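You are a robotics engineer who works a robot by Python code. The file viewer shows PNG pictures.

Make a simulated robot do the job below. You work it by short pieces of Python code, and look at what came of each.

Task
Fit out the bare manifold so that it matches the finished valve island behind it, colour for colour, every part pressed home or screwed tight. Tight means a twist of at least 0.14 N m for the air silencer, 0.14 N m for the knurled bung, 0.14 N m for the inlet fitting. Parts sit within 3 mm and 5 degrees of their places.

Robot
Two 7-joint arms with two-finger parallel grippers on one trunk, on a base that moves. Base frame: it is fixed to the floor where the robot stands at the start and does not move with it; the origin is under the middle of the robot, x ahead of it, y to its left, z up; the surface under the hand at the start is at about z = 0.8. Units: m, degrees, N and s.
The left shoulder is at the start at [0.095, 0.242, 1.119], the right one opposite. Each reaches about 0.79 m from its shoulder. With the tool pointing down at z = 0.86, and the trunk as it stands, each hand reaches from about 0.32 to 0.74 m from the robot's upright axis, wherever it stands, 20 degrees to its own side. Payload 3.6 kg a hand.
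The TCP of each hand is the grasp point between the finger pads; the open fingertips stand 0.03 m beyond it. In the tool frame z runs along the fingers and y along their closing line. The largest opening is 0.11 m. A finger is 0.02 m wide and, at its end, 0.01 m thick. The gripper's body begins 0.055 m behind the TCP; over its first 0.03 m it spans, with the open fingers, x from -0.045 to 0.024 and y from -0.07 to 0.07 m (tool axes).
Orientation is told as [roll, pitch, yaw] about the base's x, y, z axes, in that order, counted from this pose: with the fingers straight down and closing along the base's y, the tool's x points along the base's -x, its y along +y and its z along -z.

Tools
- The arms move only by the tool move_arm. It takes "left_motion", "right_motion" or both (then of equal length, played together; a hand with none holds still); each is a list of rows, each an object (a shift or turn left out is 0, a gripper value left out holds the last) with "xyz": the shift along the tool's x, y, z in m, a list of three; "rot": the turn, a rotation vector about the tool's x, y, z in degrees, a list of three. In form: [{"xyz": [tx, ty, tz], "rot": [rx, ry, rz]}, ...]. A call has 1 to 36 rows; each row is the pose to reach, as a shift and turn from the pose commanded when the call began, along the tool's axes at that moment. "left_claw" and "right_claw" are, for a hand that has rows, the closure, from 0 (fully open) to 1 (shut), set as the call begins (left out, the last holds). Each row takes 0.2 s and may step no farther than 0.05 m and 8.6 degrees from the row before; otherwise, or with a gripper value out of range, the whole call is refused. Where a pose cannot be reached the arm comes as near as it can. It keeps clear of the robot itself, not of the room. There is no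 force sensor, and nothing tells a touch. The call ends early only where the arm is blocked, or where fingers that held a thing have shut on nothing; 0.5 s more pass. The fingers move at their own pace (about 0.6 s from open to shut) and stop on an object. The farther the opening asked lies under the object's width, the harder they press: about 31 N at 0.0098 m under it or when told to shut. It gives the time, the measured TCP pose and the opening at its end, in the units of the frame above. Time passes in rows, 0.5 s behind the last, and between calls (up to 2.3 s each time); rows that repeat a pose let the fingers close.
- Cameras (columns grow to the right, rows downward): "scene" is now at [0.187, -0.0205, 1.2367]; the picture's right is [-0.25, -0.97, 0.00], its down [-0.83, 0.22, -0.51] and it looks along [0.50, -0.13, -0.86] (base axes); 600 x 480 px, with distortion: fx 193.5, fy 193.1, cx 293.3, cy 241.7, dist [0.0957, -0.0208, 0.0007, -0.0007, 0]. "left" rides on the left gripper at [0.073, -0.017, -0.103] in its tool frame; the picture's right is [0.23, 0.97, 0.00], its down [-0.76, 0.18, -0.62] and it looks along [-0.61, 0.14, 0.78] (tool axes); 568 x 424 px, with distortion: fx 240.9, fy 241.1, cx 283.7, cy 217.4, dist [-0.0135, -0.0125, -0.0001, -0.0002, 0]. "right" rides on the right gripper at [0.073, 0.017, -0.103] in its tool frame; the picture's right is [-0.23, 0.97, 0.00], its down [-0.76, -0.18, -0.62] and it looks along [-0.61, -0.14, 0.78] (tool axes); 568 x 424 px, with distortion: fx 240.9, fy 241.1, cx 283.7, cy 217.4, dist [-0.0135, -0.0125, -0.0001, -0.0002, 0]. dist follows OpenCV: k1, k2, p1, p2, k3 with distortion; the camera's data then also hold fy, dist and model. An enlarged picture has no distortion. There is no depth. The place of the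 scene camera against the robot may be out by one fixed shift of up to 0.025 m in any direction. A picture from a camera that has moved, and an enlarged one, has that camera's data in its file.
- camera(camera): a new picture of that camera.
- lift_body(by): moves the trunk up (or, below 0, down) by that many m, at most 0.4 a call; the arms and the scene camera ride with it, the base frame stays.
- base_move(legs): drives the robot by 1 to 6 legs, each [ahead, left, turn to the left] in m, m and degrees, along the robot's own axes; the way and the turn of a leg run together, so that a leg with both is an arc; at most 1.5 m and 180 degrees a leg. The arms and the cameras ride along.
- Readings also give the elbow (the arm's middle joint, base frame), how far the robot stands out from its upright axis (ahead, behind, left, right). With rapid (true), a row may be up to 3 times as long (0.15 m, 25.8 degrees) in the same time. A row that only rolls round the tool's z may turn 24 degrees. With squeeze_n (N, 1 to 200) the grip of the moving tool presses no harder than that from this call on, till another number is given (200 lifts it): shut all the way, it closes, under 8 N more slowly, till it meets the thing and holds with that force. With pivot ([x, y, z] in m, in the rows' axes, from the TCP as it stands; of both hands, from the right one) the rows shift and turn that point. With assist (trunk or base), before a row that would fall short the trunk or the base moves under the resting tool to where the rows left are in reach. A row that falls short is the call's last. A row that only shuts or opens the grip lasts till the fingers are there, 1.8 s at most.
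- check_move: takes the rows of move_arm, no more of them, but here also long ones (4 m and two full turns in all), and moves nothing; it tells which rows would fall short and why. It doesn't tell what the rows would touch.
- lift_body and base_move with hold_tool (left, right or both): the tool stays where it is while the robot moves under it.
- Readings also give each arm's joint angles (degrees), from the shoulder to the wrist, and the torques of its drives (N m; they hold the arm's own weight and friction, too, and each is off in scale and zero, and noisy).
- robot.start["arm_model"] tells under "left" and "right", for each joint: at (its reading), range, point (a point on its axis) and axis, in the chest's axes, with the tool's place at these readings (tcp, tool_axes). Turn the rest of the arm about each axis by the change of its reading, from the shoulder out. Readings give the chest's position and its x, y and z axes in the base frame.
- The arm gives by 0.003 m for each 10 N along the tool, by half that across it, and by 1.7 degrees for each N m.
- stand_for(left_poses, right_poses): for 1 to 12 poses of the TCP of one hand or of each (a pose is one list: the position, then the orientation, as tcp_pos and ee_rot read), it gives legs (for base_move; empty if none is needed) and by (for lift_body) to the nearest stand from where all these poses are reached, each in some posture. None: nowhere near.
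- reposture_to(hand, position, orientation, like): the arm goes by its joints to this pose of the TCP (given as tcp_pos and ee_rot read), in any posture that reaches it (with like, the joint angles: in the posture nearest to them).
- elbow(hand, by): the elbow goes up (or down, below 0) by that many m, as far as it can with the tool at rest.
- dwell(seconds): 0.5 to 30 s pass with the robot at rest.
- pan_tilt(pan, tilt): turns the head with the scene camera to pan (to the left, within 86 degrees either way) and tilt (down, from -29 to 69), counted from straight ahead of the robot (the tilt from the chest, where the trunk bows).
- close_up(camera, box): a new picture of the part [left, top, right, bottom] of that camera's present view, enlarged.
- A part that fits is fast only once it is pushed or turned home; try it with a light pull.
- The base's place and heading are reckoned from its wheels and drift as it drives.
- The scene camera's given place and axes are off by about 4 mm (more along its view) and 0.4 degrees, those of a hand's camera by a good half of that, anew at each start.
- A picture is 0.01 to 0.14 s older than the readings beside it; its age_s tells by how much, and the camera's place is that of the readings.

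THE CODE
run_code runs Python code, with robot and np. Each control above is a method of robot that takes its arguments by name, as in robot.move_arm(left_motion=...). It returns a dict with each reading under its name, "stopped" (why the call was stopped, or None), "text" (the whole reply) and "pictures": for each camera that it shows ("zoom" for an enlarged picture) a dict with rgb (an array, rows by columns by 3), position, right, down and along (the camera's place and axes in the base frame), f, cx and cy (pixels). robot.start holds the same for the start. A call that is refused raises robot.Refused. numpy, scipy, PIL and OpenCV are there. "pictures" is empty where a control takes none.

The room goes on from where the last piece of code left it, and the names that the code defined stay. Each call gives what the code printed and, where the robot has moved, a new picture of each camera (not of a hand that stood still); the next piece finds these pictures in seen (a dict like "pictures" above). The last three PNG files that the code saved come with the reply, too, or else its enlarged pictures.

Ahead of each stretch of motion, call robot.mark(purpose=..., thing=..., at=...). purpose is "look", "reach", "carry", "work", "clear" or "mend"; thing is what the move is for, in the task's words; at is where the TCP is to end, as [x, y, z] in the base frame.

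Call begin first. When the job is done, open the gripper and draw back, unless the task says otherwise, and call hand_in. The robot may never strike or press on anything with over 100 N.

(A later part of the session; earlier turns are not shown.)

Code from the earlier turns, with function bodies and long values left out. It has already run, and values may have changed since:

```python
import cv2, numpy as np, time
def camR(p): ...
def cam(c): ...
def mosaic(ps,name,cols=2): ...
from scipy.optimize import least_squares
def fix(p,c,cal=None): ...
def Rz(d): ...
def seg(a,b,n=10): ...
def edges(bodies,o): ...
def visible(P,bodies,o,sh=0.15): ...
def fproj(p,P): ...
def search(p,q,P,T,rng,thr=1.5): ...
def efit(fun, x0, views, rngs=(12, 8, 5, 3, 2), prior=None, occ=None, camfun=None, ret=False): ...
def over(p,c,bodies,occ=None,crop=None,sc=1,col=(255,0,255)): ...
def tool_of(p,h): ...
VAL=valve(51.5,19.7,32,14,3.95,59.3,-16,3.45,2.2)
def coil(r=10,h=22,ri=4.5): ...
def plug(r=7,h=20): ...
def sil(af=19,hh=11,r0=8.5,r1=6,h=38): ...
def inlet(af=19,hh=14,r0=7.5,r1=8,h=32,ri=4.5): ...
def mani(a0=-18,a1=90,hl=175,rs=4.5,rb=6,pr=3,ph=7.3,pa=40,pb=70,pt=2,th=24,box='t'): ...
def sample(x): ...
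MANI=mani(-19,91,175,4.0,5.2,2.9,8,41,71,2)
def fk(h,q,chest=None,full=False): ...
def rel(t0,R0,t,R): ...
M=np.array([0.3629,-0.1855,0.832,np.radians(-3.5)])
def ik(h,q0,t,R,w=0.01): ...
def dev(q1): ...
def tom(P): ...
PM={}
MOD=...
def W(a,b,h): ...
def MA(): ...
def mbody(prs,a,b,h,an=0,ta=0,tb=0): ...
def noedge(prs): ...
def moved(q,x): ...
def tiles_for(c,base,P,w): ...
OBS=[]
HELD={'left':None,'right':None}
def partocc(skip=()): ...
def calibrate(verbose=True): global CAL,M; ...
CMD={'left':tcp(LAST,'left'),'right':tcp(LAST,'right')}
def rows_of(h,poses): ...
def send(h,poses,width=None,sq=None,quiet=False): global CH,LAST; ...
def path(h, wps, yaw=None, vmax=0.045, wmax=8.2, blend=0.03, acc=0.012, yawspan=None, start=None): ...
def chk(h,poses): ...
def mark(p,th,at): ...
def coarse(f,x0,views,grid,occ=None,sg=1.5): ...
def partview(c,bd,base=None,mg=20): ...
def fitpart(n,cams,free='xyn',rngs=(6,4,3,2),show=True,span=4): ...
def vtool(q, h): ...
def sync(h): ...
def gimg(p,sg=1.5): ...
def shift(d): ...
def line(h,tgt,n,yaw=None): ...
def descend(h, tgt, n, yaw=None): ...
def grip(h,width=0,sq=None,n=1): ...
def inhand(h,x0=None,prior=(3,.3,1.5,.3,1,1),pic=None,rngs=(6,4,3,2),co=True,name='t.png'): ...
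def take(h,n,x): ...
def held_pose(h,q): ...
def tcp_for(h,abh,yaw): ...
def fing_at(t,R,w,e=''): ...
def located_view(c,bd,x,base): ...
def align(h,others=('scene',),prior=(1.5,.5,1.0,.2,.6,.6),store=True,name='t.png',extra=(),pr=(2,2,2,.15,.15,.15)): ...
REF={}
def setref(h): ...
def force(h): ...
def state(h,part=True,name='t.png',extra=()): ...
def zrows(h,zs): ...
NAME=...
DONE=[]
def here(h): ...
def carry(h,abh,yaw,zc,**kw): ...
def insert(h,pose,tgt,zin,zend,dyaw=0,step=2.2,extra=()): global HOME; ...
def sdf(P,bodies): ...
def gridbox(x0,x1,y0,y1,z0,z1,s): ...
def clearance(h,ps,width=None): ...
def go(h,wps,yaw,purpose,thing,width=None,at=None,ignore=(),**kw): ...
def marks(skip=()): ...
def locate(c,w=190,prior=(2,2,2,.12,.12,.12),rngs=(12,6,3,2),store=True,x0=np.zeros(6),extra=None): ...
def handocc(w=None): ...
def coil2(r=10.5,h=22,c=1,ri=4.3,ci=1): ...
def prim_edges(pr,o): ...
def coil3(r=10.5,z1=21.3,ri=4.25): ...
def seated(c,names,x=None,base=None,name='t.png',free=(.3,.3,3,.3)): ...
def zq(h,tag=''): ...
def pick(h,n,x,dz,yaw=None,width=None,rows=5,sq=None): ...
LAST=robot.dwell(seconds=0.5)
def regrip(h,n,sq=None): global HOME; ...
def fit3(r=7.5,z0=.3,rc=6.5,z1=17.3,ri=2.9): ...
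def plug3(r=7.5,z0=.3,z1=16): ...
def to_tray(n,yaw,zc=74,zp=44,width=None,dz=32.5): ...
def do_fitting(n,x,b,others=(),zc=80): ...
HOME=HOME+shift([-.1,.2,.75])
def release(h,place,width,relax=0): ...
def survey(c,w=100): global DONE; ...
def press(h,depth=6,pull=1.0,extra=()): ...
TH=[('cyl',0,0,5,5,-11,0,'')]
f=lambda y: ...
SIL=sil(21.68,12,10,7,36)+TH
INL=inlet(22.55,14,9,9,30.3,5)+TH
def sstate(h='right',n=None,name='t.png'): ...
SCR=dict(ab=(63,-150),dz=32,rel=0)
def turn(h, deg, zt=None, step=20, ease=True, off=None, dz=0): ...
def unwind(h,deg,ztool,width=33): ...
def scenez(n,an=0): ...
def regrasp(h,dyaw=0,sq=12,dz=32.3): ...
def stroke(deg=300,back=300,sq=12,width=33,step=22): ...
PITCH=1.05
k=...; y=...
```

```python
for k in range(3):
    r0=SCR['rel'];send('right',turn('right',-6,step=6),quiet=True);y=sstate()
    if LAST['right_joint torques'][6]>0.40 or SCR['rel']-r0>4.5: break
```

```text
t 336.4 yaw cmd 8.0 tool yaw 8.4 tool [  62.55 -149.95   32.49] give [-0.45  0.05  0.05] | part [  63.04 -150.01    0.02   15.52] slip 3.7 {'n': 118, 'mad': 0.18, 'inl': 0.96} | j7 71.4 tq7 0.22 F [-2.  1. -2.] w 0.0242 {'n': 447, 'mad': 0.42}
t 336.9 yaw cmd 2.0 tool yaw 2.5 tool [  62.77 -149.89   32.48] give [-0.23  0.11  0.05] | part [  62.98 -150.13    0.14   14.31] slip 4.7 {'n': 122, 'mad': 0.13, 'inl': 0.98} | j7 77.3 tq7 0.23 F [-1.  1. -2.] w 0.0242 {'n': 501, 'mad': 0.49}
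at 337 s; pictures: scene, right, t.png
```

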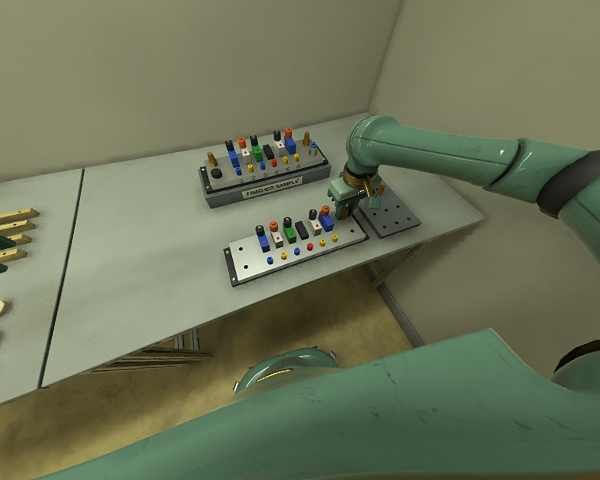

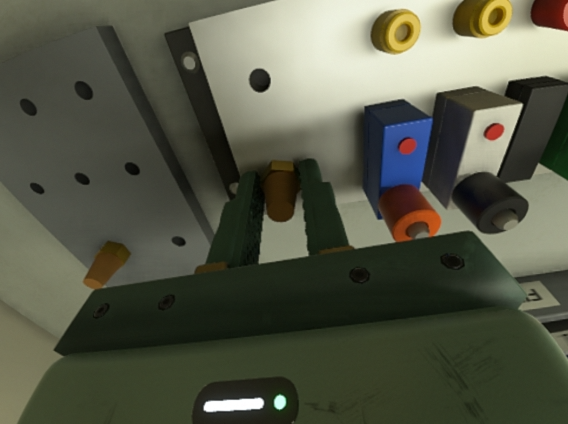

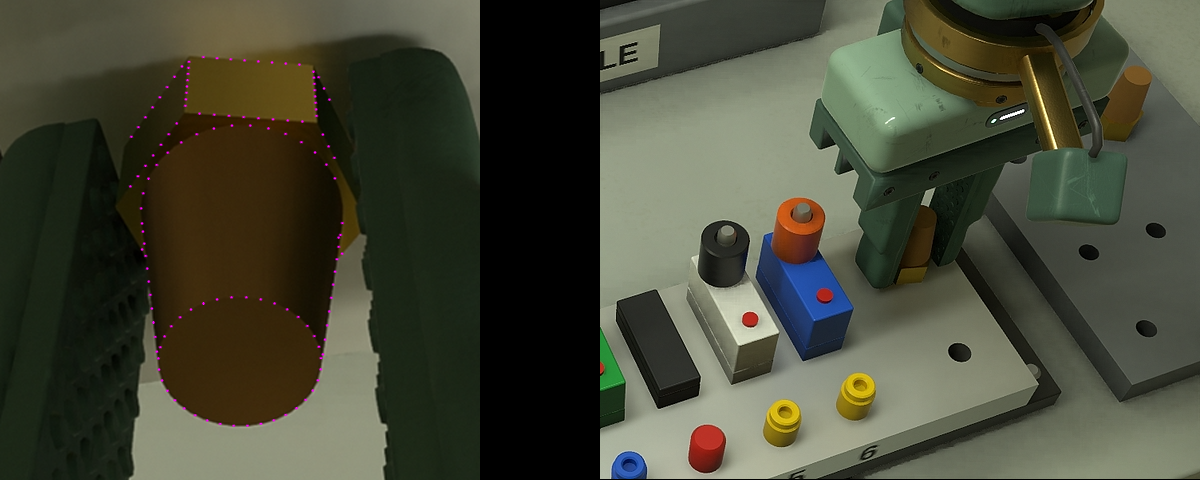

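```python
send('right',[CMD['right']],width=0,sq=200,quiet=True)
for k in range(6):
    r0=SCR['rel'];send('right',turn('right',-6,step=6),quiet=True);y=sstate()
    if LAST['right_joint torques'][6]>0.36 or SCR['rel']-r0>4.5: break
```

```text
t 337.9 yaw cmd -4.0 tool yaw -3.5 tool [  62.8  -149.92   32.42] give [-0.2   0.08 -0.01] | part [  62.98 -150.14    0.08    8.57] slip 0.3 {'n': 123, 'mad': 0.11, 'inl': 0.98} | j7 83.4 tq7 0.29 F [-1.  1. -2.] w 0.024 {'n': 520, 'mad': 0.52}
t 338.5 yaw cmd -10.0 tool yaw -9.5 tool [  63.17 -149.97   32.42] give [ 0.17  0.03 -0.01] | part [  63.01 -150.18    0.04    4.16] slip 1.5 {'n': 118, 'mad': 0.13, 'inl': 0.97} | j7 88.9 tq7 0.3 F [ 1.  1. -2.] w 0.0235 {'n': 536, 'mad': 0.49}
t 339.1 yaw cmd -16.0 tool yaw -15.5 tool [  62.38 -149.77   32.3 ] give [-0.62  0.23 -0.14] | part [  63.03 -150.1     0.02    3.94] slip 5.8 {'n': 119, 'mad': 0.14, 'inl': 0.97} | j7 95.1 tq7 0.29 F [-0.  1. -2.] w 0.0236 {'n': 530, 'mad': 0.47}
at 339 s; pictures: scene, right, t.png
```

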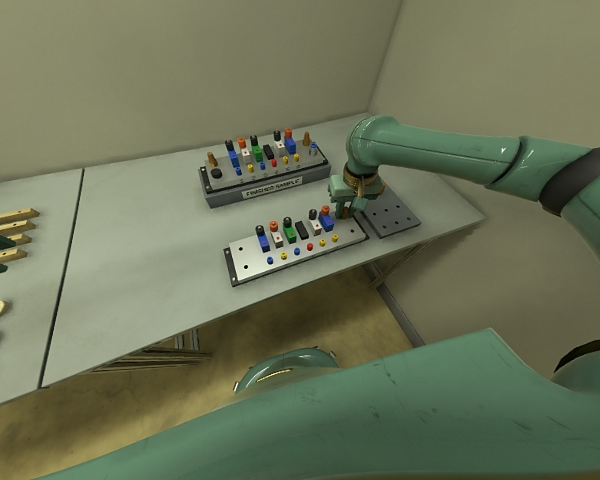

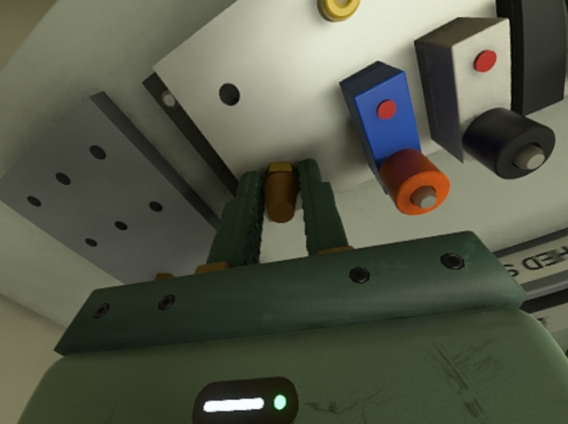

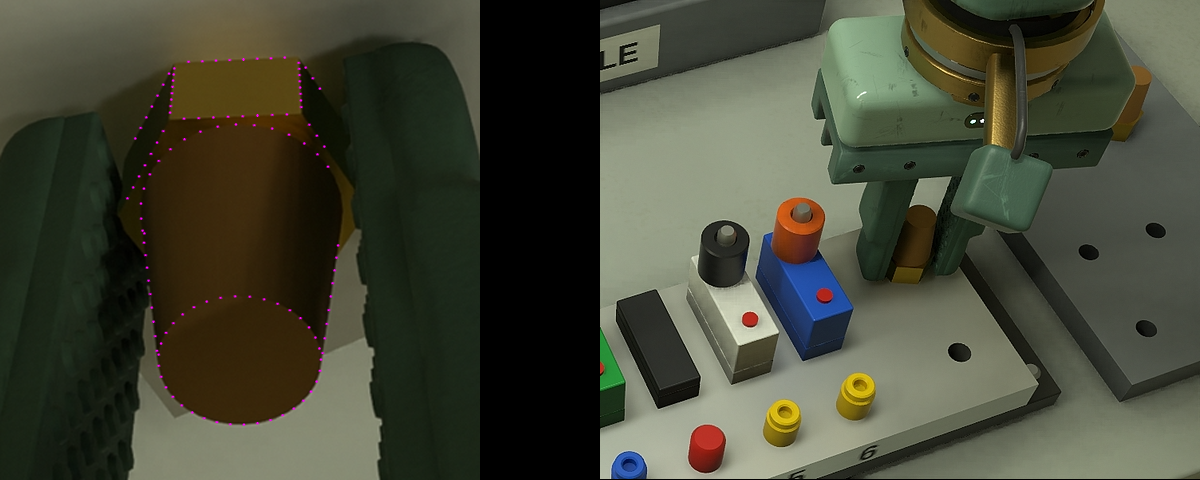

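```python
send('right',turn('right',-15,step=5),quiet=True);y=sstate();scenez('sil1')
```

```text
t 340.0 yaw cmd -31.0 tool yaw -30.5 tool [  62.96 -150.05   32.45] give [-0.04 -0.05  0.01] | part [  62.98 -150.13    0.18    2.24] slip 13.3 {'n': 125, 'mad': 0.16, 'inl': 0.98} | j7 109.6 tq7 0.25 F [-2.  1. -1.] w 0.0233 {'n': 455, 'mad': 0.44}
   scene [  62.98 -150.02    0.16    2.97] {'n': 114, 'mad': 0.19, 'inl': 0.86}
at 340 s; pictures: scene, right, t.png
```

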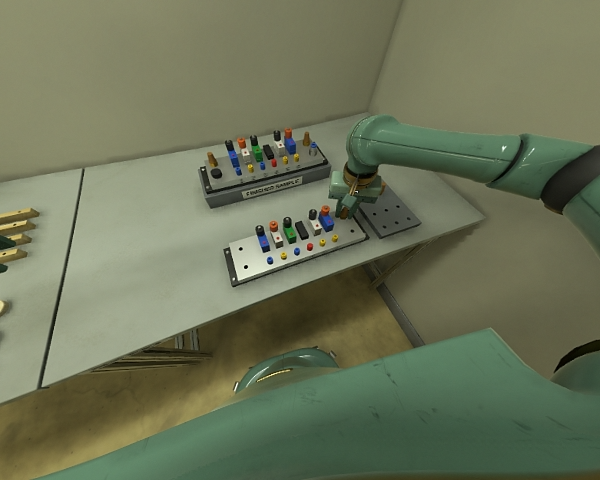

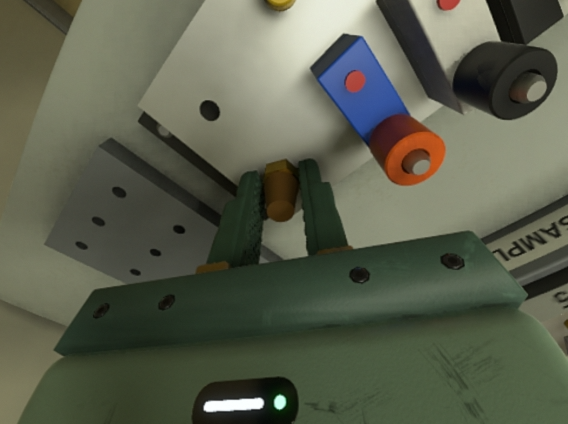

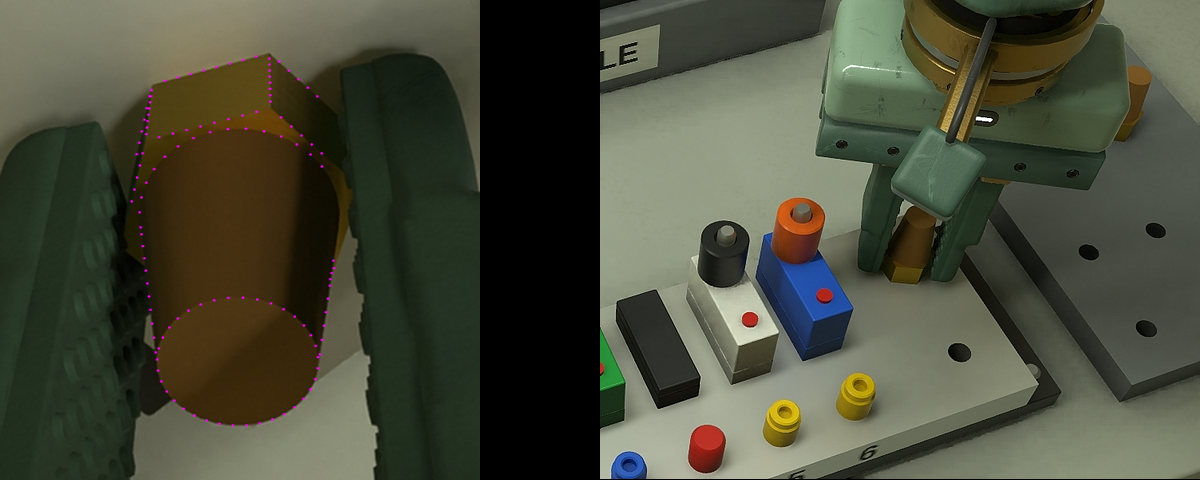

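```python
release('right',[63,-150,0,2.5],36)
a,b,h,an=PM['inlet'];c0=here('right')
go('right',[(c0[0],c0[1],100),(a,b,85),(a,b,55)],MA()+180,'reach','inlet fitting',at=(a,b,18),ignore=('manifold',))
x=fitpart('inlet',['right'],'xyzn');print(tom(tool_of(cam('right'),'right')[0]))
p=partview('right',mbody(INL,*x));f=lambda y:[mbody(inlet(*y[4:]),*y[:4])]
y,info=efit(f,[*x,22.52,14,9,9,30.3,5],[('right',p)],occ=handocc(),prior=[3,3,3,3,.01,1,1,1,1,1],rngs=(4,3,2));print(y,info)
mosaic([over(p,'right',[mbody(INL,*x)],crop=600),over(p,'right',f(y),crop=600)],'t.png')
seated('scene',['sil1'],name='s.png',free=(.1,.1,3,5))
```

```text
rows 30 near {'sil1': (6.5, 0), 'manifold': (4.9, 0)}
t 347.3 cmd [ 176. -310.   55.] 176.6 read-cmd [ 0.2  0.5 -0.2] [-0.3, 0.1, 176.7] w 0.0364 j7 -138.7 tq [19.39, 5.79, 4.98, 1.92, -0.16, 0.07, 0.1]
inlet ['right'] xyzn [ 176.2  -309.9   -14.76   -0.24] {'n': 177, 'mad': 0.17, 'inl': 0.89}
[ 175.6749 -311.0797   54.8307]
[ 176.402  -309.9421  -14.2295   -0.1977   22.52     13.8988    8.9621    8.99     30.0517    4.9409] {'n': 172, 'mad': 0.1, 'inl': 0.9}
scene sil1 [  62.93 -150.07    0.27    2.76] {'n': 162, 'mad': 0.09, 'inl': 0.9}
at 347 s; pictures: scene, right, t.png, s.png
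```

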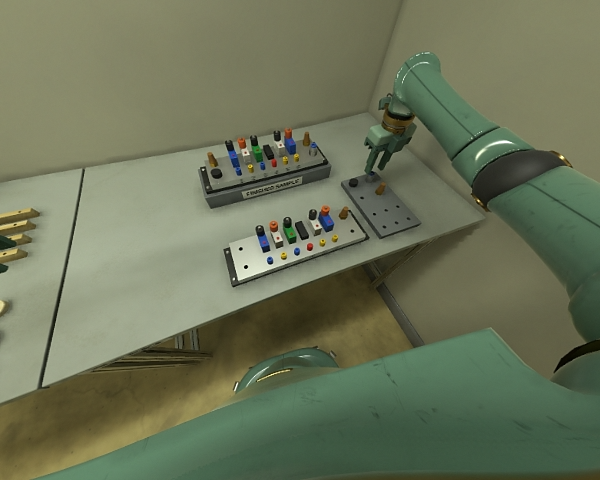

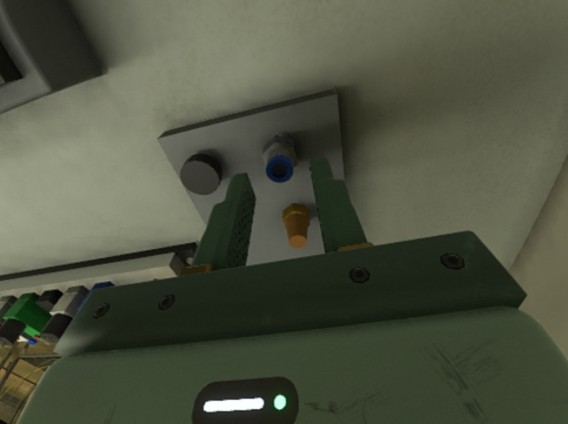

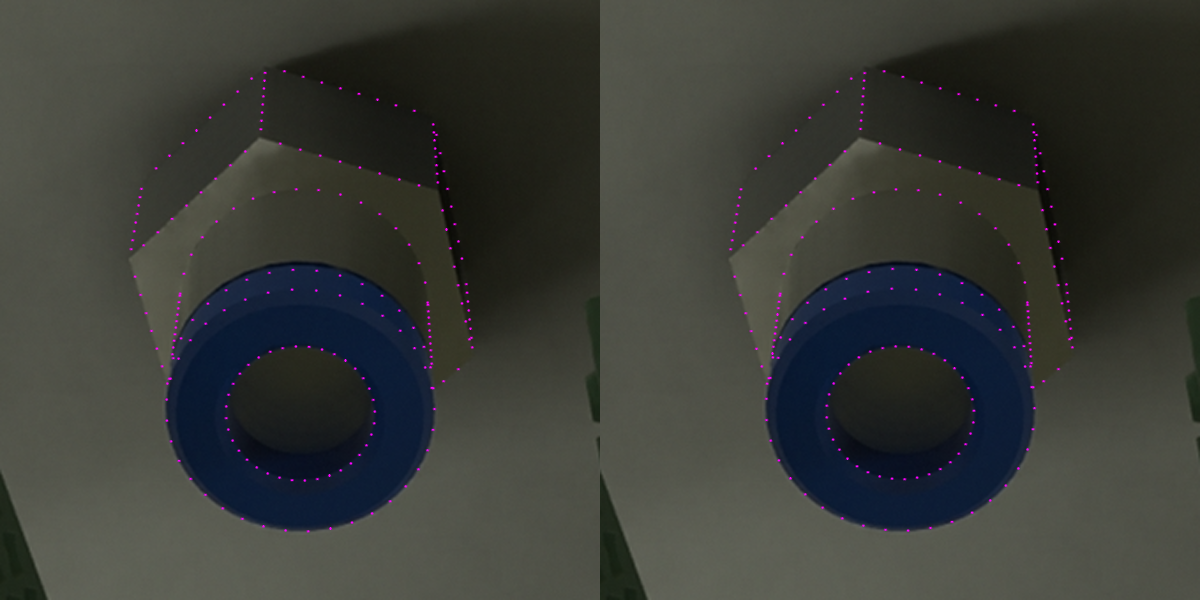

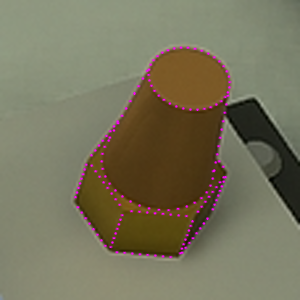

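```python
INL=[('hex',22.52,0,14),('cyl',0,0,9,9,14,30,'bs'),('arc',9,30.05,1,100),('arc',5,30.05,1,100)]+TH;MOD['inlet']=INL
x=fitpart('inlet',['right'],'xyzn',show=False)
pick('right','inlet',x,32.8,rows=5,sq=200)
print(chk('right',[(W(176,-310,70),176.6),(W(9,-150,55),237)]+[(W(9,-150,36),y) for y in(237,180,120,60,0,-60,-83)]))
carry('right',(9,-150,18),MA()+240.5,100,ignore=('tray',))
pose=align('right',('scene',),prior=(1.5,.5,.6,.2,.6,1),name='a.png')
assert np.hypot(pose[0]-9,pose[1]+150)<4 and pose[2]>14
p=insert('right',pose,(9,-150,0),14,3,0,step=2.0)
SCR=dict(ab=(9,-150),dz=HELD['right'][1][2]*1e3,rel=0,off=HELD['right'][1][:2]*1e3,g=32.8);y=sstate()
```

```text
inlet ['right'] xyzn [ 176.43 -309.97  -14.15   -0.16] {'n': 152, 'mad': 0.11, 'inl': 0.95}
inlet ['right'] xyzn [ 176.32 -310.59  -14.32   -0.16] {'n': 171, 'mad': 0.15, 'inl': 0.95}
before closing [-0.9  -0.   32.41]
t 349.1 cmd [ 176.8 -308.9   18.8] 176.6 read-cmd [ 0.6  0.2 -0.2] [-0.4, 0.0, 176.7] w 0.0246 j7 -144.3 tq [20.05, 6.39, 4.69, 2.24, -0.1, 0.02, 0.12]
in hand inlet [-1.03 -0.11 32.59] axis [ 0.01 -0.17] change [-0.14 -0.11 -0.01 -0.17 -0.01  0.04] {'n': 120, 'mad': 0.13, 'inl': 0.98}
every row is in reach
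rows 13 near {'tray': (2.3, 0)}
t 352.3 cmd [   9.6 -149.2   50.6] 237.1 read-cmd [-0.6 -0.6 -0.7] [0.0, 0.0, -122.8] w 0.0246 j7 -146.4 tq [13.54, 7.27, 5.5, 1.2, -0.04, -0.05, 0.16]
loc right [-0.27 -0.62 -0.17  0.02  0.01  0.01] {'n': 180, 'mad': 0.27}
loc scene [ 0.16  0.29  0.52 -0.04  0.05 -0.01] {'n': 1147, 'mad': 0.27}
inlet pose [   8.62 -150.6    16.63   60.34   -0.32   -0.01] in hand [-0.95 -0.06 32.55] change [ 0.08  0.05 -0.04 -0.04  0.04  0.17] {'n': 164, 'mad': 0.19, 'inl': 0.91}
  give vis [0.09 0.03 1.04] read [ 1.62 -0.59 -1.27] F [1. 2. 0.] {'n': 148, 'mad': 0.23} tool [   9.54 -149.23   36.6 ]
  part if not slipped [   9.01 -149.99    4.04   60.43   -0.18    0.02]
  slip [ 0.01 -0.02 -0.    0.04  0.13 -0.18] {'n': 130, 'mad': 0.2, 'inl': 0.92}
t 354.3 yaw cmd 240.5 tool yaw -119.4 tool [   9.54 -149.23   36.6 ] give [0.09 0.03 1.04] | part [   8.97 -149.97    4.16 -119.38] slip -0.0 {'n': 129, 'mad': 0.2, 'inl': 0.91} | j7 -148.1 tq7 0.14 F [1. 2. 0.] w 0.0247 {'n': 148, 'mad': 0.24}
at 354 s; pictures: scene, right, a.png, t.png
```

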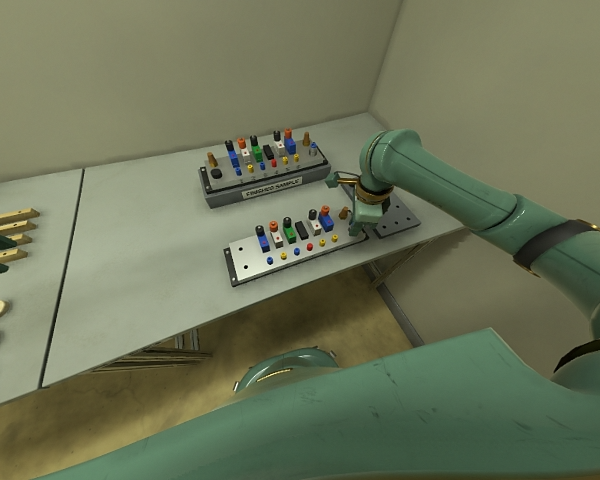

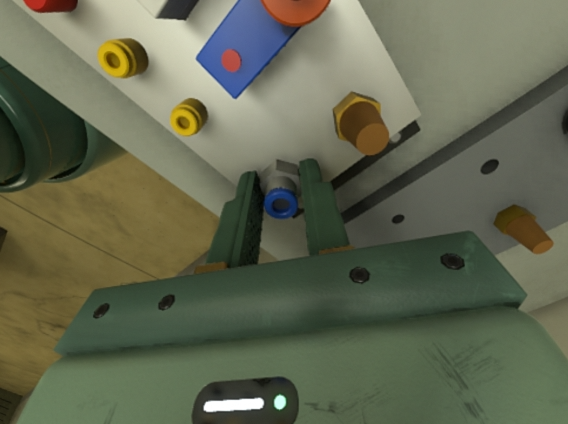

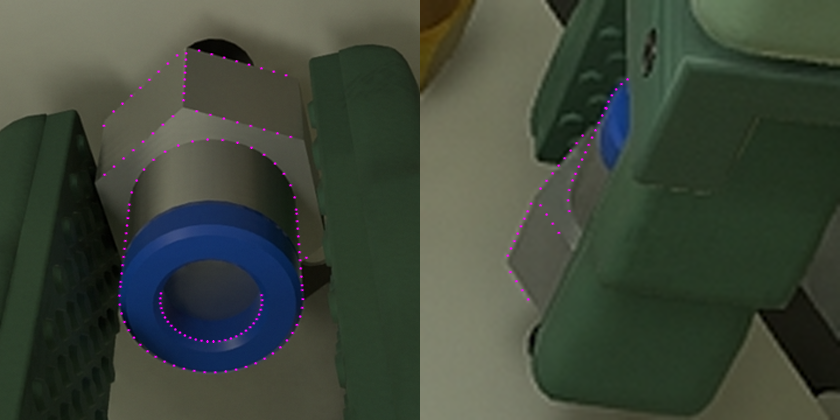

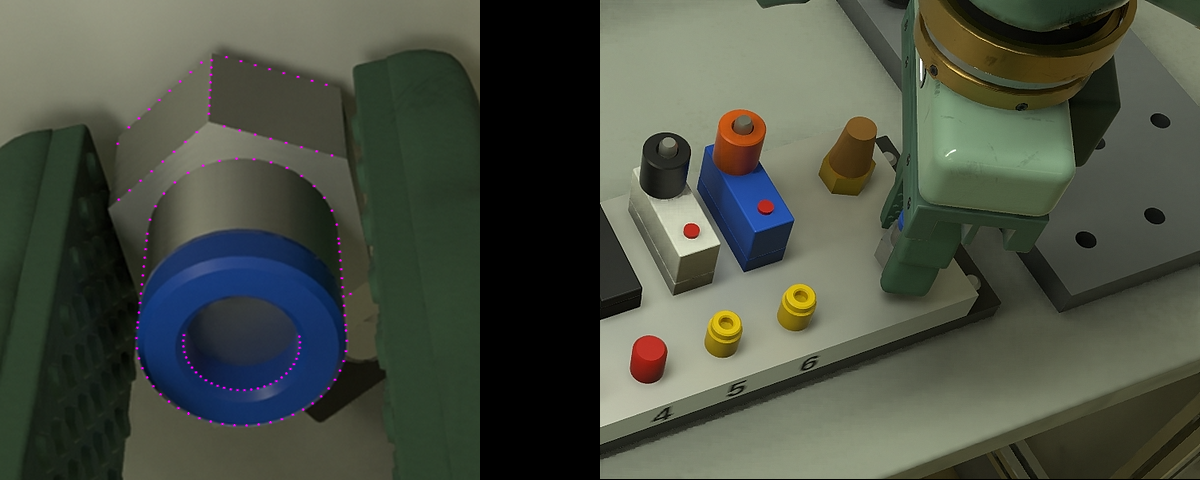

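```python
import inspect
def locate(c,w=190,prior=(2,2,2,.12,.12,.12),rngs=(12,6,3,2),store=True,x0=np.zeros(6),extra=None):
    lm=[n for n in DONE if MOD[n] is VAL or (c!='scene' and n[:2] in('FB','FY','si','in'))]
    base=cam(c); q=fix(base,c); B=[mbody(MANI,0,0,0)]; Bv=[mbody(MOD[n],*PM[n]) for n in lm]; oc=handocc()+[b for b in partocc(lm) if abs(tom(b[1])[1])<180 and tom(b[1])[0]<100]
    P,T=edges(B,q['position'])
    ex=[seg(a,b,n) for a,b,n in(((-19,-175,0),(-19,175,0),90),((91,-175,0),(91,175,0),90),((-19,175,0),(91,175,0),30),((-19,-175,0),(91,-175,0),30))]
    P=np.r_[P,np.vstack([e[0] for e in ex])@Rz(MA()).T/1e3+M[:3]];T=np.r_[T,np.vstack([e[1] for e in ex])@Rz(MA()).T]
    v=visible(P,B,q['position'])&visible(P,oc+Bv,q['position'],-1.5); P,T=P[v],T[v]
    if Bv:
        P2,T2=edges(Bv,q['position']); v=visible(P2,Bv,q['position'])&visible(P2,oc,q['position'],-1.5); P,T=np.r_[P,P2[v]],np.r_[T,T2[v]]
    tl=tiles_for(c,base,P,w); fq=[fix(p,c) for p in tl]; x=np.array(x0,float)
    for rng in rngs:
        C=[]
        for p,qq in zip(tl,fq):
            m,n,ok,wt=search(p,moved(qq,x),P,T,rng,thr=3); ok&=((P-qq['position'])@qq['along']>0.02); C.append((P[ok],m[ok],n[ok],wt[ok]))
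        def r(x): return np.concatenate([((fproj(moved(qq,x),Pk)-m)*n).sum(1)*wt for qq,(Pk,m,n,wt) in zip(fq,C)]+[np.repeat((x-x0)/np.array(prior)/2,16)])
        s=least_squares(r,x,loss='cauchy',f_scale=max(.5,rng/4)); x=s.x
    N=len(s.fun)-96; J=s.jac[:N]; I=J.T@J/4
    qq=moved(q,x); info=dict(n=N,mad=round(float(np.median(abs(s.fun[:N]))),2))
    if store: OBS.append(dict(c=c,raw={k:v for k,v in base.items() if k!='rgb' and k[0]!='_'},pos=tom(qq['position']),R=Rz(-MA())@camR(qq).T,I=I,info=info,t=LAST['t']))
    return x,info,[moved(f,x) for f in fq],base
PITCH=1.0
mark('work','inlet fitting',HOME)
send('right',turn('right',-320,dz=-.9,step=22),quiet=True);y=sstate();scenez('inlet')
assert y[2]<3.7
for k in range(3):
    z0=y[2];y=stroke(300,sq=200,width=34)
    if abs(SCR['rel'])>3 or z0-y[2]<.5 or y[2]<1.1: break
```

```text
t 358.1 yaw cmd -79.5 tool yaw -79.5 tool [   9.05 -149.     35.89] give [0.17 0.05 1.24] | part [   9.08 -149.97    3.34  -79.32] slip 0.2 {'n': 128, 'mad': 0.17, 'inl': 0.91} | j7 165.4 tq7 0.13 F [ 4.  3. -1.] w 0.0246 {'n': 1014, 'mad': 0.58}
   scene [   8.99 -150.01    3.53  -79.  ] {'n': 109, 'mad': 0.15, 'inl': 0.93}
t 362.3 yaw cmd 220.6 tool yaw -139.3 tool [   9.53 -149.66   36.79] give [0.53 0.34 0.65] | part [   9.11 -150.02    3.31 -139.55] slip -0.2 {'n': 170, 'mad': 0.17, 'inl': 0.95} | j7 -129.5 tq7 0.18 F [ 1.  0. -1.] w 0.0336 {'n': 924, 'mad': 0.36}
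t 366.5 yaw cmd -79.4 tool yaw -79.1 tool [   9.13 -149.34   35.73] give [0.13 0.66 0.6 ] | part [   9.1  -150.      2.54  -79.07] slip 0.2 {'n': 128, 'mad': 0.17, 'inl': 0.95} | j7 165.1 tq7 0.15 F [ 1.  0. -0.] w 0.0245 {'n': 828, 'mad': 0.63}
   scene [   8.98 -150.01    2.69  -78.71] {'n': 109, 'mad': 0.14, 'inl': 0.92}
t 370.6 yaw cmd 220.6 tool yaw -139.5 tool [   9.7  -150.03   35.58] give [ 0.7  -0.03  0.23] | part [   9.09 -150.04    2.43 -139.27] slip 0.2 {'n': 163, 'mad': 0.2, 'inl': 0.94} | j7 -130.1 tq7 0.18 F [1. 0. 0.] w 0.0335 {'n': 944, 'mad': 0.36}
t 374.7 yaw cmd -79.4 tool yaw -79.4 tool [   9.08 -149.47   34.97] give [0.08 0.53 0.73] | part [   9.02 -149.99    1.55  -79.69] slip -0.5 {'n': 128, 'mad': 0.16, 'inl': 0.95} | j7 165.3 tq7 0.15 F [-0.  2. -2.] w 0.0242 {'n': 1081, 'mad': 0.53}
   scene [   8.98 -150.02    1.92  -79.12] {'n': 105, 'mad': 0.18, 'inl': 0.92}
t 379.0 yaw cmd 220.4 tool yaw -139.3 tool [   8.37 -149.86   35.04] give [-0.63  0.14  0.7 ] | part [   9.12 -150.01    1.71 -139.83] slip -0.5 {'n': 179, 'mad': 0.18, 'inl': 0.94} | j7 -130.0 tq7 0.09 F [-0.  0.  1.] w 0.0337 {'n': 874, 'mad': 0.38}
t 383.1 yaw cmd -79.6 tool yaw -79.5 tool [   9.14 -150.18   34.01] give [ 0.14 -0.18  0.48] | part [   9.05 -149.97    0.77  -79.87] slip 0.2 {'n': 133, 'mad': 0.16, 'inl': 0.94} | j7 165.3 tq7 0.14 F [-1.  2. -3.] w 0.0247 {'n': 1065, 'mad': 0.54}
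   scene [   8.97 -150.02    1.06  -79.5 ] {'n': 110, 'mad': 0.14, 'inl': 0.94}
at 383 s; pictures: scene, right, t.png
```

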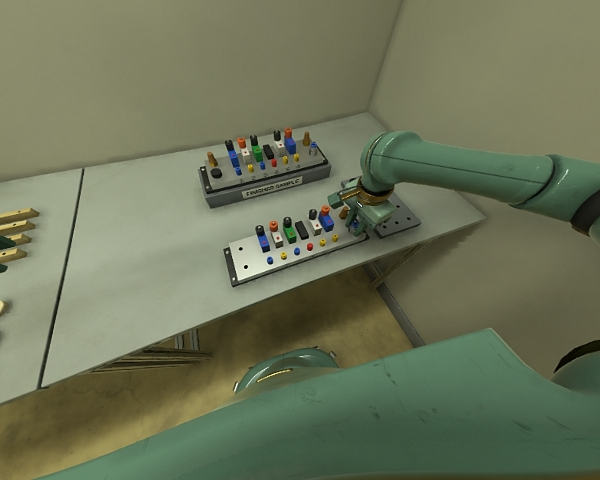

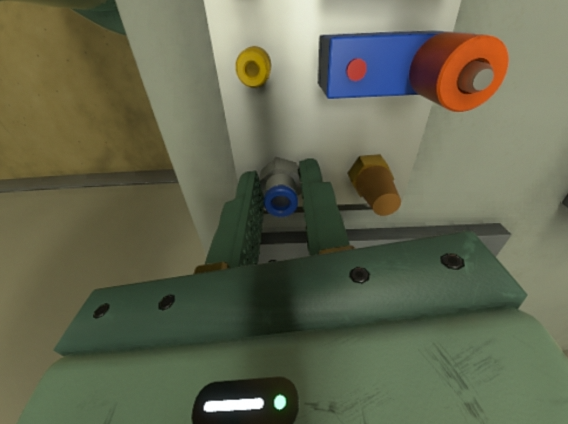

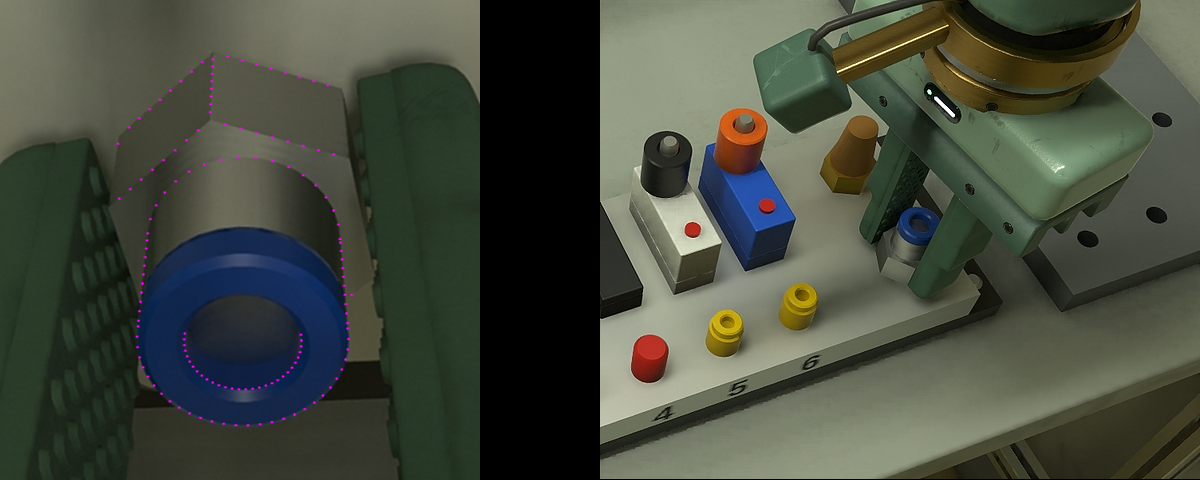

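```python
SCR['g']=32.2
y=stroke(180,sq=200,width=34)
LOG=[]
for k in range(14):
    r0=SCR['rel'];send('right',turn('right',-5,step=5,dz=-.01),quiet=True);y=sstate();LOG.append((y[3],LAST['right_joint torques'][6],SCR['rel']-r0))
    if LAST['right_joint torques'][6]>0.40 or SCR['rel']-r0>3.5: break
scenez('inlet');print(np.array(LOG).round(2))
```

```text
t 387.3 yaw cmd 220.0 tool yaw -140.0 tool [   9.16 -150.13   32.28] give [ 0.16 -0.13 -0.69] | part [   9.07 -150.      0.83 -140.28] slip -0.3 {'n': 173, 'mad': 0.15, 'inl': 0.95} | j7 -129.9 tq7 0.07 F [-1. -0.  2.] w 0.0335 {'n': 889, 'mad': 0.4}
t 390.4 yaw cmd 40.0 tool yaw 39.8 tool [   8.34 -150.56   29.41] give [-0.66 -0.56 -2.97] | part [   9.   -150.24   -3.1    36.92] slip -2.6 {'n': 121, 'mad': 0.39, 'inl': 0.75} | j7 47.0 tq7 0.1 F [-0.  1.  5.] w 0.0247 {'n': 504, 'mad': 0.25}
   scene [   9.   -150.     -2.59   37.31] {'n': 2, 'mad': 0.86, 'inl': 0.5}
t 390.8 yaw cmd 35.0 tool yaw 35.1 tool [   8.48 -150.57   29.5 ] give [-0.52 -0.57 -2.87] | part [   8.99 -150.37   -2.89   32.12] slip -0.1 {'n': 124, 'mad': 0.39, 'inl': 0.72} | j7 51.4 tq7 0.18 F [-1.  2.  4.] w 0.0247 {'n': 693, 'mad': 0.31}
t 391.6 yaw cmd 30.0 tool yaw 30.0 tool [   8.44 -150.     30.75] give [-0.56 -0.   -1.61] | part [   8.9  -150.01   -1.36   29.19] slip 2.1 {'n': 131, 'mad': 0.2, 'inl': 0.96} | j7 56.6 tq7 0.19 F [-1.  2.  1.] w 0.0247 {'n': 820, 'mad': 0.34}
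t 392.1 yaw cmd 25.0 tool yaw 25.1 tool [   8.4  -150.1    30.75] give [-0.6 -0.1 -1.6] | part [   8.85 -150.13   -1.47   23.97] slip -0.3 {'n': 129, 'mad': 0.22, 'inl': 0.94} | j7 61.5 tq7 0.18 F [-2.  2.  3.] w 0.0247 {'n': 888, 'mad': 0.36}
t 392.6 yaw cmd 20.0 tool yaw 20.4 tool [   8.96 -149.71   32.19] give [-0.04  0.29 -0.15] | part [   8.92 -149.89    0.49   19.85] slip 0.5 {'n': 124, 'mad': 0.18, 'inl': 0.98} | j7 66.3 tq7 0.21 F [-1.  2.  2.] w 0.0247 {'n': 940, 'mad': 0.24}
t 393.2 yaw cmd 15.0 tool yaw 15.3 tool [   9.   -149.76   32.14] give [-0.    0.24 -0.2 ] | part [   8.95 -149.93    0.4    14.71] slip -0.0 {'n': 123, 'mad': 0.15, 'inl': 0.99} | j7 71.2 tq7 0.22 F [-1.  2.  2.] w 0.0247 {'n': 1016, 'mad': 0.25}
t 393.7 yaw cmd 10.0 tool yaw 10.5 tool [   8.89 -149.88   32.04] give [-0.11  0.12 -0.28] | part [   8.93 -149.96    0.34   10.1 ] slip 0.3 {'n': 125, 'mad': 0.14, 'inl': 0.98} | j7 76.0 tq7 0.17 F [-2. -0.  3.] w 0.0247 {'n': 1110, 'mad': 0.28}
t 394.2 yaw cmd 5.0 tool yaw 5.6 tool [   8.96 -149.87   32.05] give [-0.04  0.13 -0.26] | part [   8.95 -149.99    0.34    5.74] slip 0.5 {'n': 119, 'mad': 0.16, 'inl': 0.97} | j7 80.8 tq7 0.3 F [1. 1. 2.] w 0.0247 {'n': 1100, 'mad': 0.35}
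t 394.7 yaw cmd 0.0 tool yaw 0.7 tool [   8.75 -149.87   32.11] give [-0.25  0.13 -0.19] | part [   8.93 -149.97    0.39    2.11] slip 1.3 {'n': 124, 'mad': 0.18, 'inl': 0.98} | j7 85.5 tq7 0.35 F [2. 0. 2.] w 0.0246 {'n': 1098, 'mad': 0.36}
t 395.9 yaw cmd -5.0 tool yaw -4.5 tool [   8.99 -149.81   32.15] give [-0.01  0.19 -0.14] | part [   8.91 -149.97    0.36    0.54] slip 3.6 {'n': 138, 'mad': 0.18, 'inl': 0.99} | j7 90.8 tq7 0.29 F [ 1. -0.  8.] w 0.0246 {'n': 1055, 'mad': 0.34}
   scene [   8.97 -150.02    0.33    1.37] {'n': 92, 'mad': 0.29, 'inl': 0.91}
[[32.12  0.18 -0.12]
 [29.19  0.19  2.15]
 [23.97  0.18 -0.29]
 [19.85  0.21  0.53]
 [14.71  0.22 -0.04]
 [10.1   0.17  0.25]
 [ 5.74  0.3   0.54]
 [ 2.11  0.35  1.27]
 [ 0.54  0.29  3.61]]
at 396 s; pictures: scene, right, t.png
```

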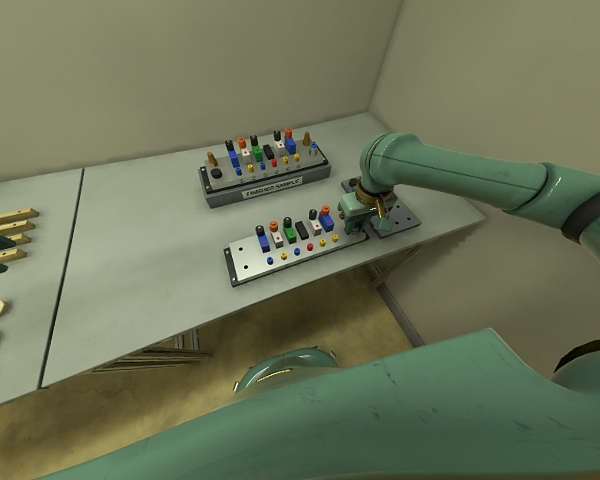

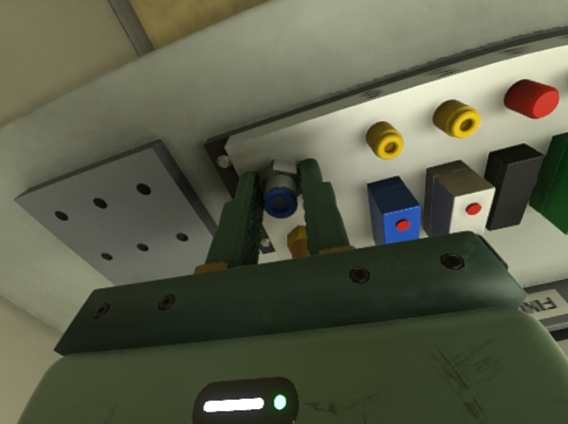

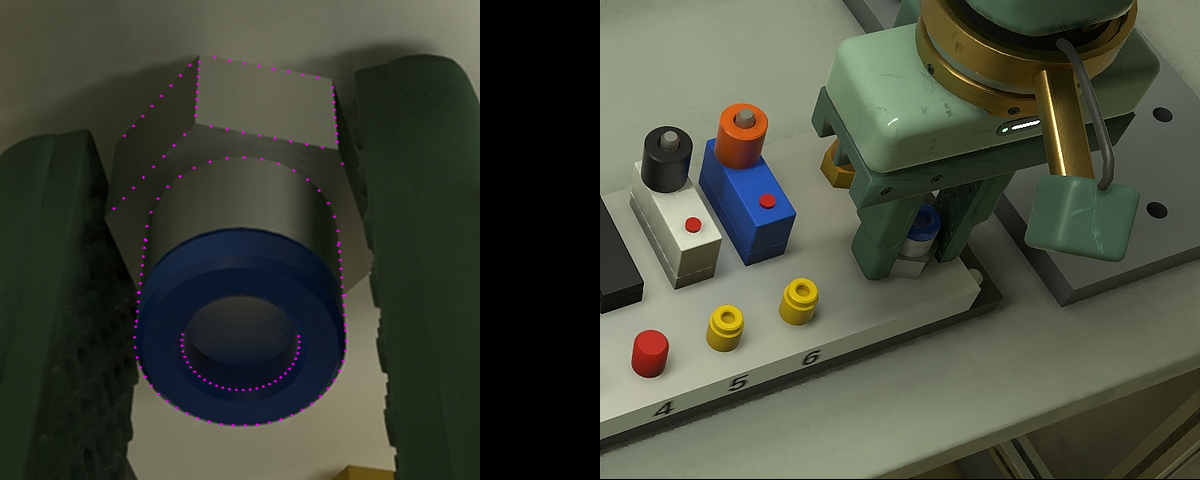

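```python
send('right',turn('right',-24,step=8),quiet=True);y=sstate();scenez('inlet')
```

```text
t 396.9 yaw cmd -29.0 tool yaw -28.3 tool [   8.52 -149.67   32.97] give [-0.48  0.33  0.68] | part [   8.79 -150.      0.26  -59.61] slip -36.3 {'n': 133, 'mad': 0.16, 'inl': 0.95} | j7 114.4 tq7 0.33 F [3. 0. 5.] w 0.0246 {'n': 685, 'mad': 0.36}
   scene [   8.98 -150.01    0.23  -58.87] {'n': 110, 'mad': 0.25, 'inl': 0.85}
at 397 s; pictures: scene, right, t.png
```

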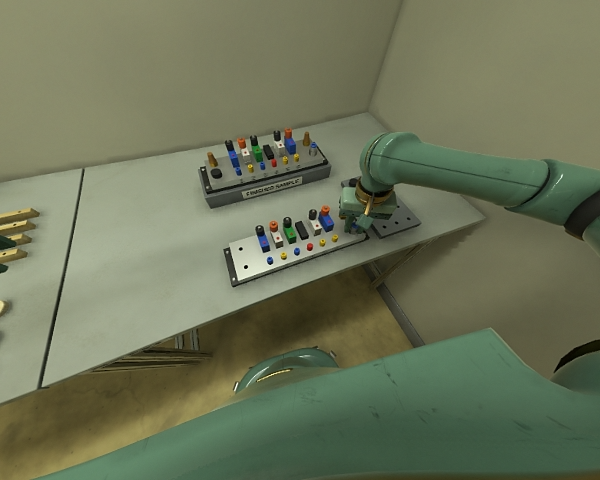

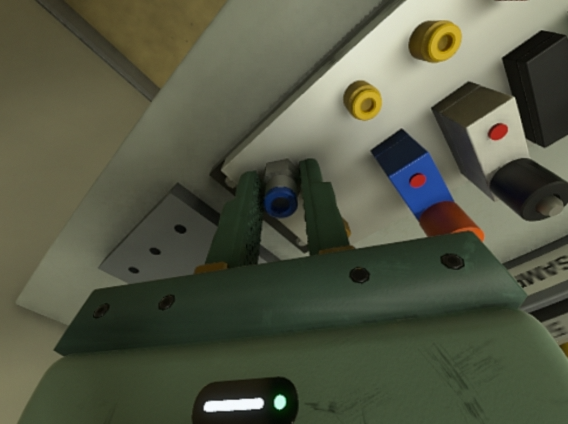

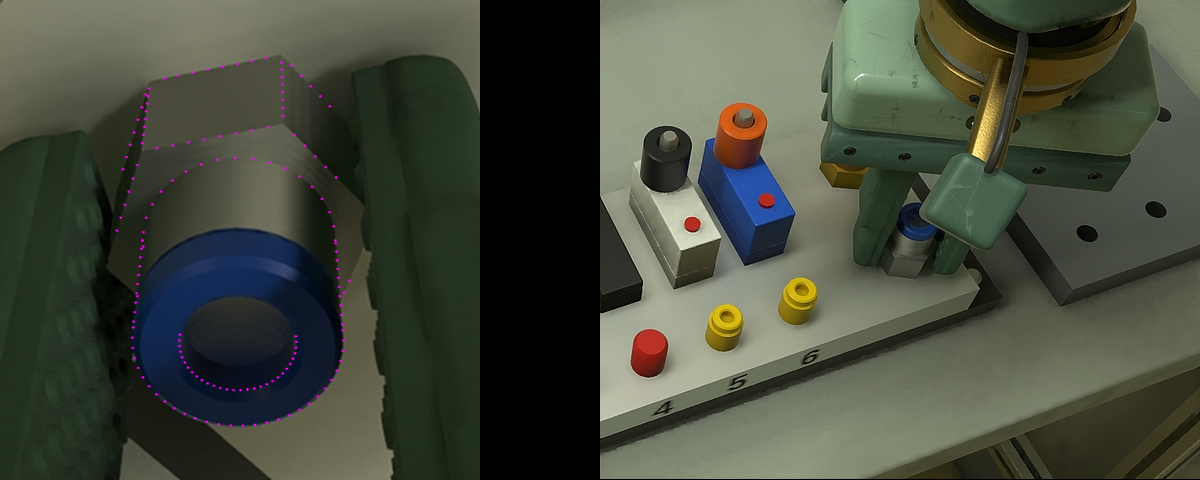

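```python
release('right',[9,-150,0.2,0.7],36)
a,b,h,an=PM['sil2'];c0=here('right')
go('right',[(c0[0],c0[1],95),(a,b,88),(a,b,60)],MA()+180,'reach','air silencer',at=(a,b,18),ignore=('manifold',))
x=fitpart('sil2',['right'],'xyzn',show=False);assert fitpart.info['inl']>.85
pick('right','sil2',x,32.5,rows=5,sq=200)
print(chk('right',[(W(116,-310,110),176.6),(W(63,150,110),237)]+[(W(63,150,34),y) for y in(247,180,120,60,0,-53)]))
carry('right',(63,150,18),MA()+240.5,124,ignore=('tray',))
pose=align('right',('scene',),prior=(1.5,.5,.6,.2,.6,1))
```

```text
rows 30 near {'inlet': (5.7, 0), 'manifold': (4.6, 0), 'sil2': (11.2, 29)}
t 404.6 cmd [ 116. -310.   60.] 176.6 read-cmd [ 0.3  0.7 -1.4] [-0.1, 0.1, 176.5] w 0.0357 j7 -123.3 tq [16.57, 8.95, 4.93, 2.56, -0.19, 0.02, 0.13]
sil2 ['right'] xyzn [ 115.03 -309.94  -13.82    0.05] {'n': 160, 'mad': 0.11, 'inl': 0.92}
sil2 ['right'] xyzn [ 114.88 -310.42  -12.93    0.03] {'n': 161, 'mad': 0.16, 'inl': 0.97}
before closing [ 0.25 -0.15 31.44]
t 406.6 cmd [ 116.2 -309.5   18.1] 176.6 read-cmd [ 0.5  0.4 -1.9] [-0.1, 0.0, 176.5] w 0.0234 j7 -132.2 tq [16.98, 8.77, 4.11, 2.87, -0.11, 0.03, 0.15]
in hand sil2 [-0.32 -0.29 31.83] axis [-0.22 -0.09] change [-0.58 -0.29 -0.14 -0.09  0.22  0.12] {'n': 105, 'mad': 0.18, 'inl': 0.82}
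every row is in reach
rows 18 near {'tray': (2.4, 0)}
t 410.7 cmd [ 63.4 150.1  49.8] 237.1 read-cmd [ 0.3  0.9 -0.1] [0.2, 0.1, -123.1] w 0.0234 j7 -120.2 tq [16.63, -4.27, 6.18, 1.98, -0.15, 0.06, 0.13]
loc right [ 0.26  1.35  0.29 -0.   -0.04  0.04] {'n': 279, 'mad': 0.22}
loc scene [ 0.14  0.27  0.25 -0.04  0.04 -0.02] {'n': 1052, 'mad': 0.21}
sil2 pose [ 64.18 150.36  19.4   60.15  -0.34  -0.07] in hand [ 0.17 -0.19 30.97] change [ 0.49  0.1  -0.86 -0.01 -0.16  0.01] {'n': 107, 'mad': 0.14, 'inl': 0.94}
at 411 s; pictures: scene, right, t.png
```

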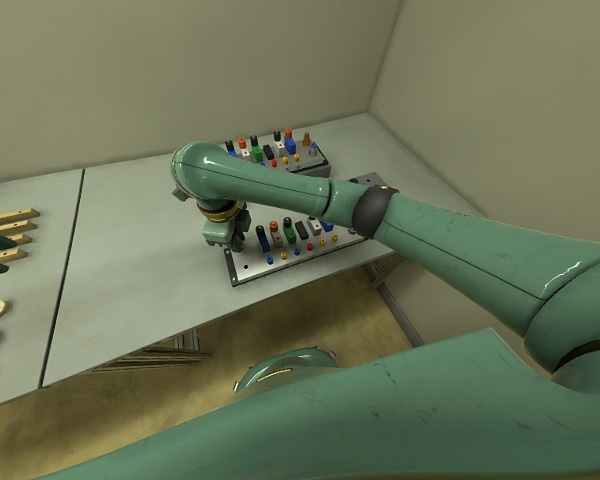

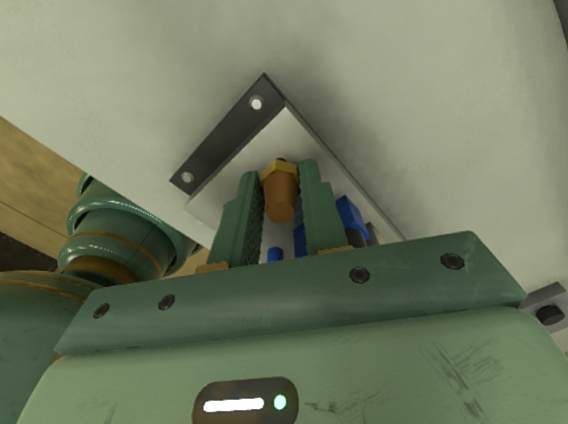

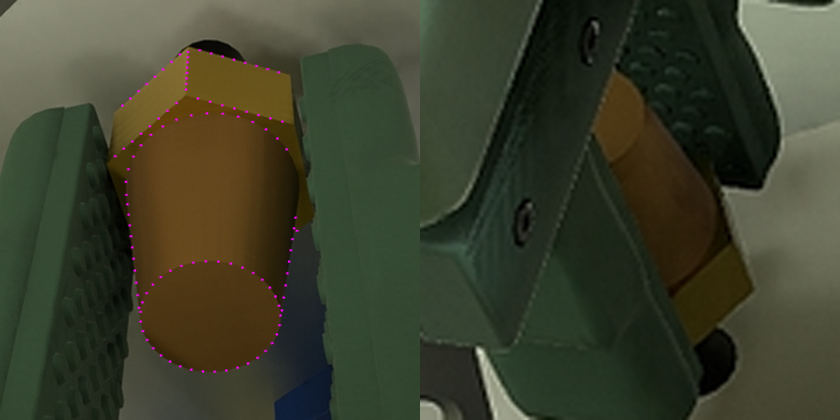

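```python
bd=mbody(SIL,*pose[:4]);ring=mbody([('ring',63,150,5.2,0)],0,0,0)
mosaic([over(p,None,[bd,ring],crop=600) for c,p in align.V],'t.png')
```

```text
at 411 s; pictures: t.png
```

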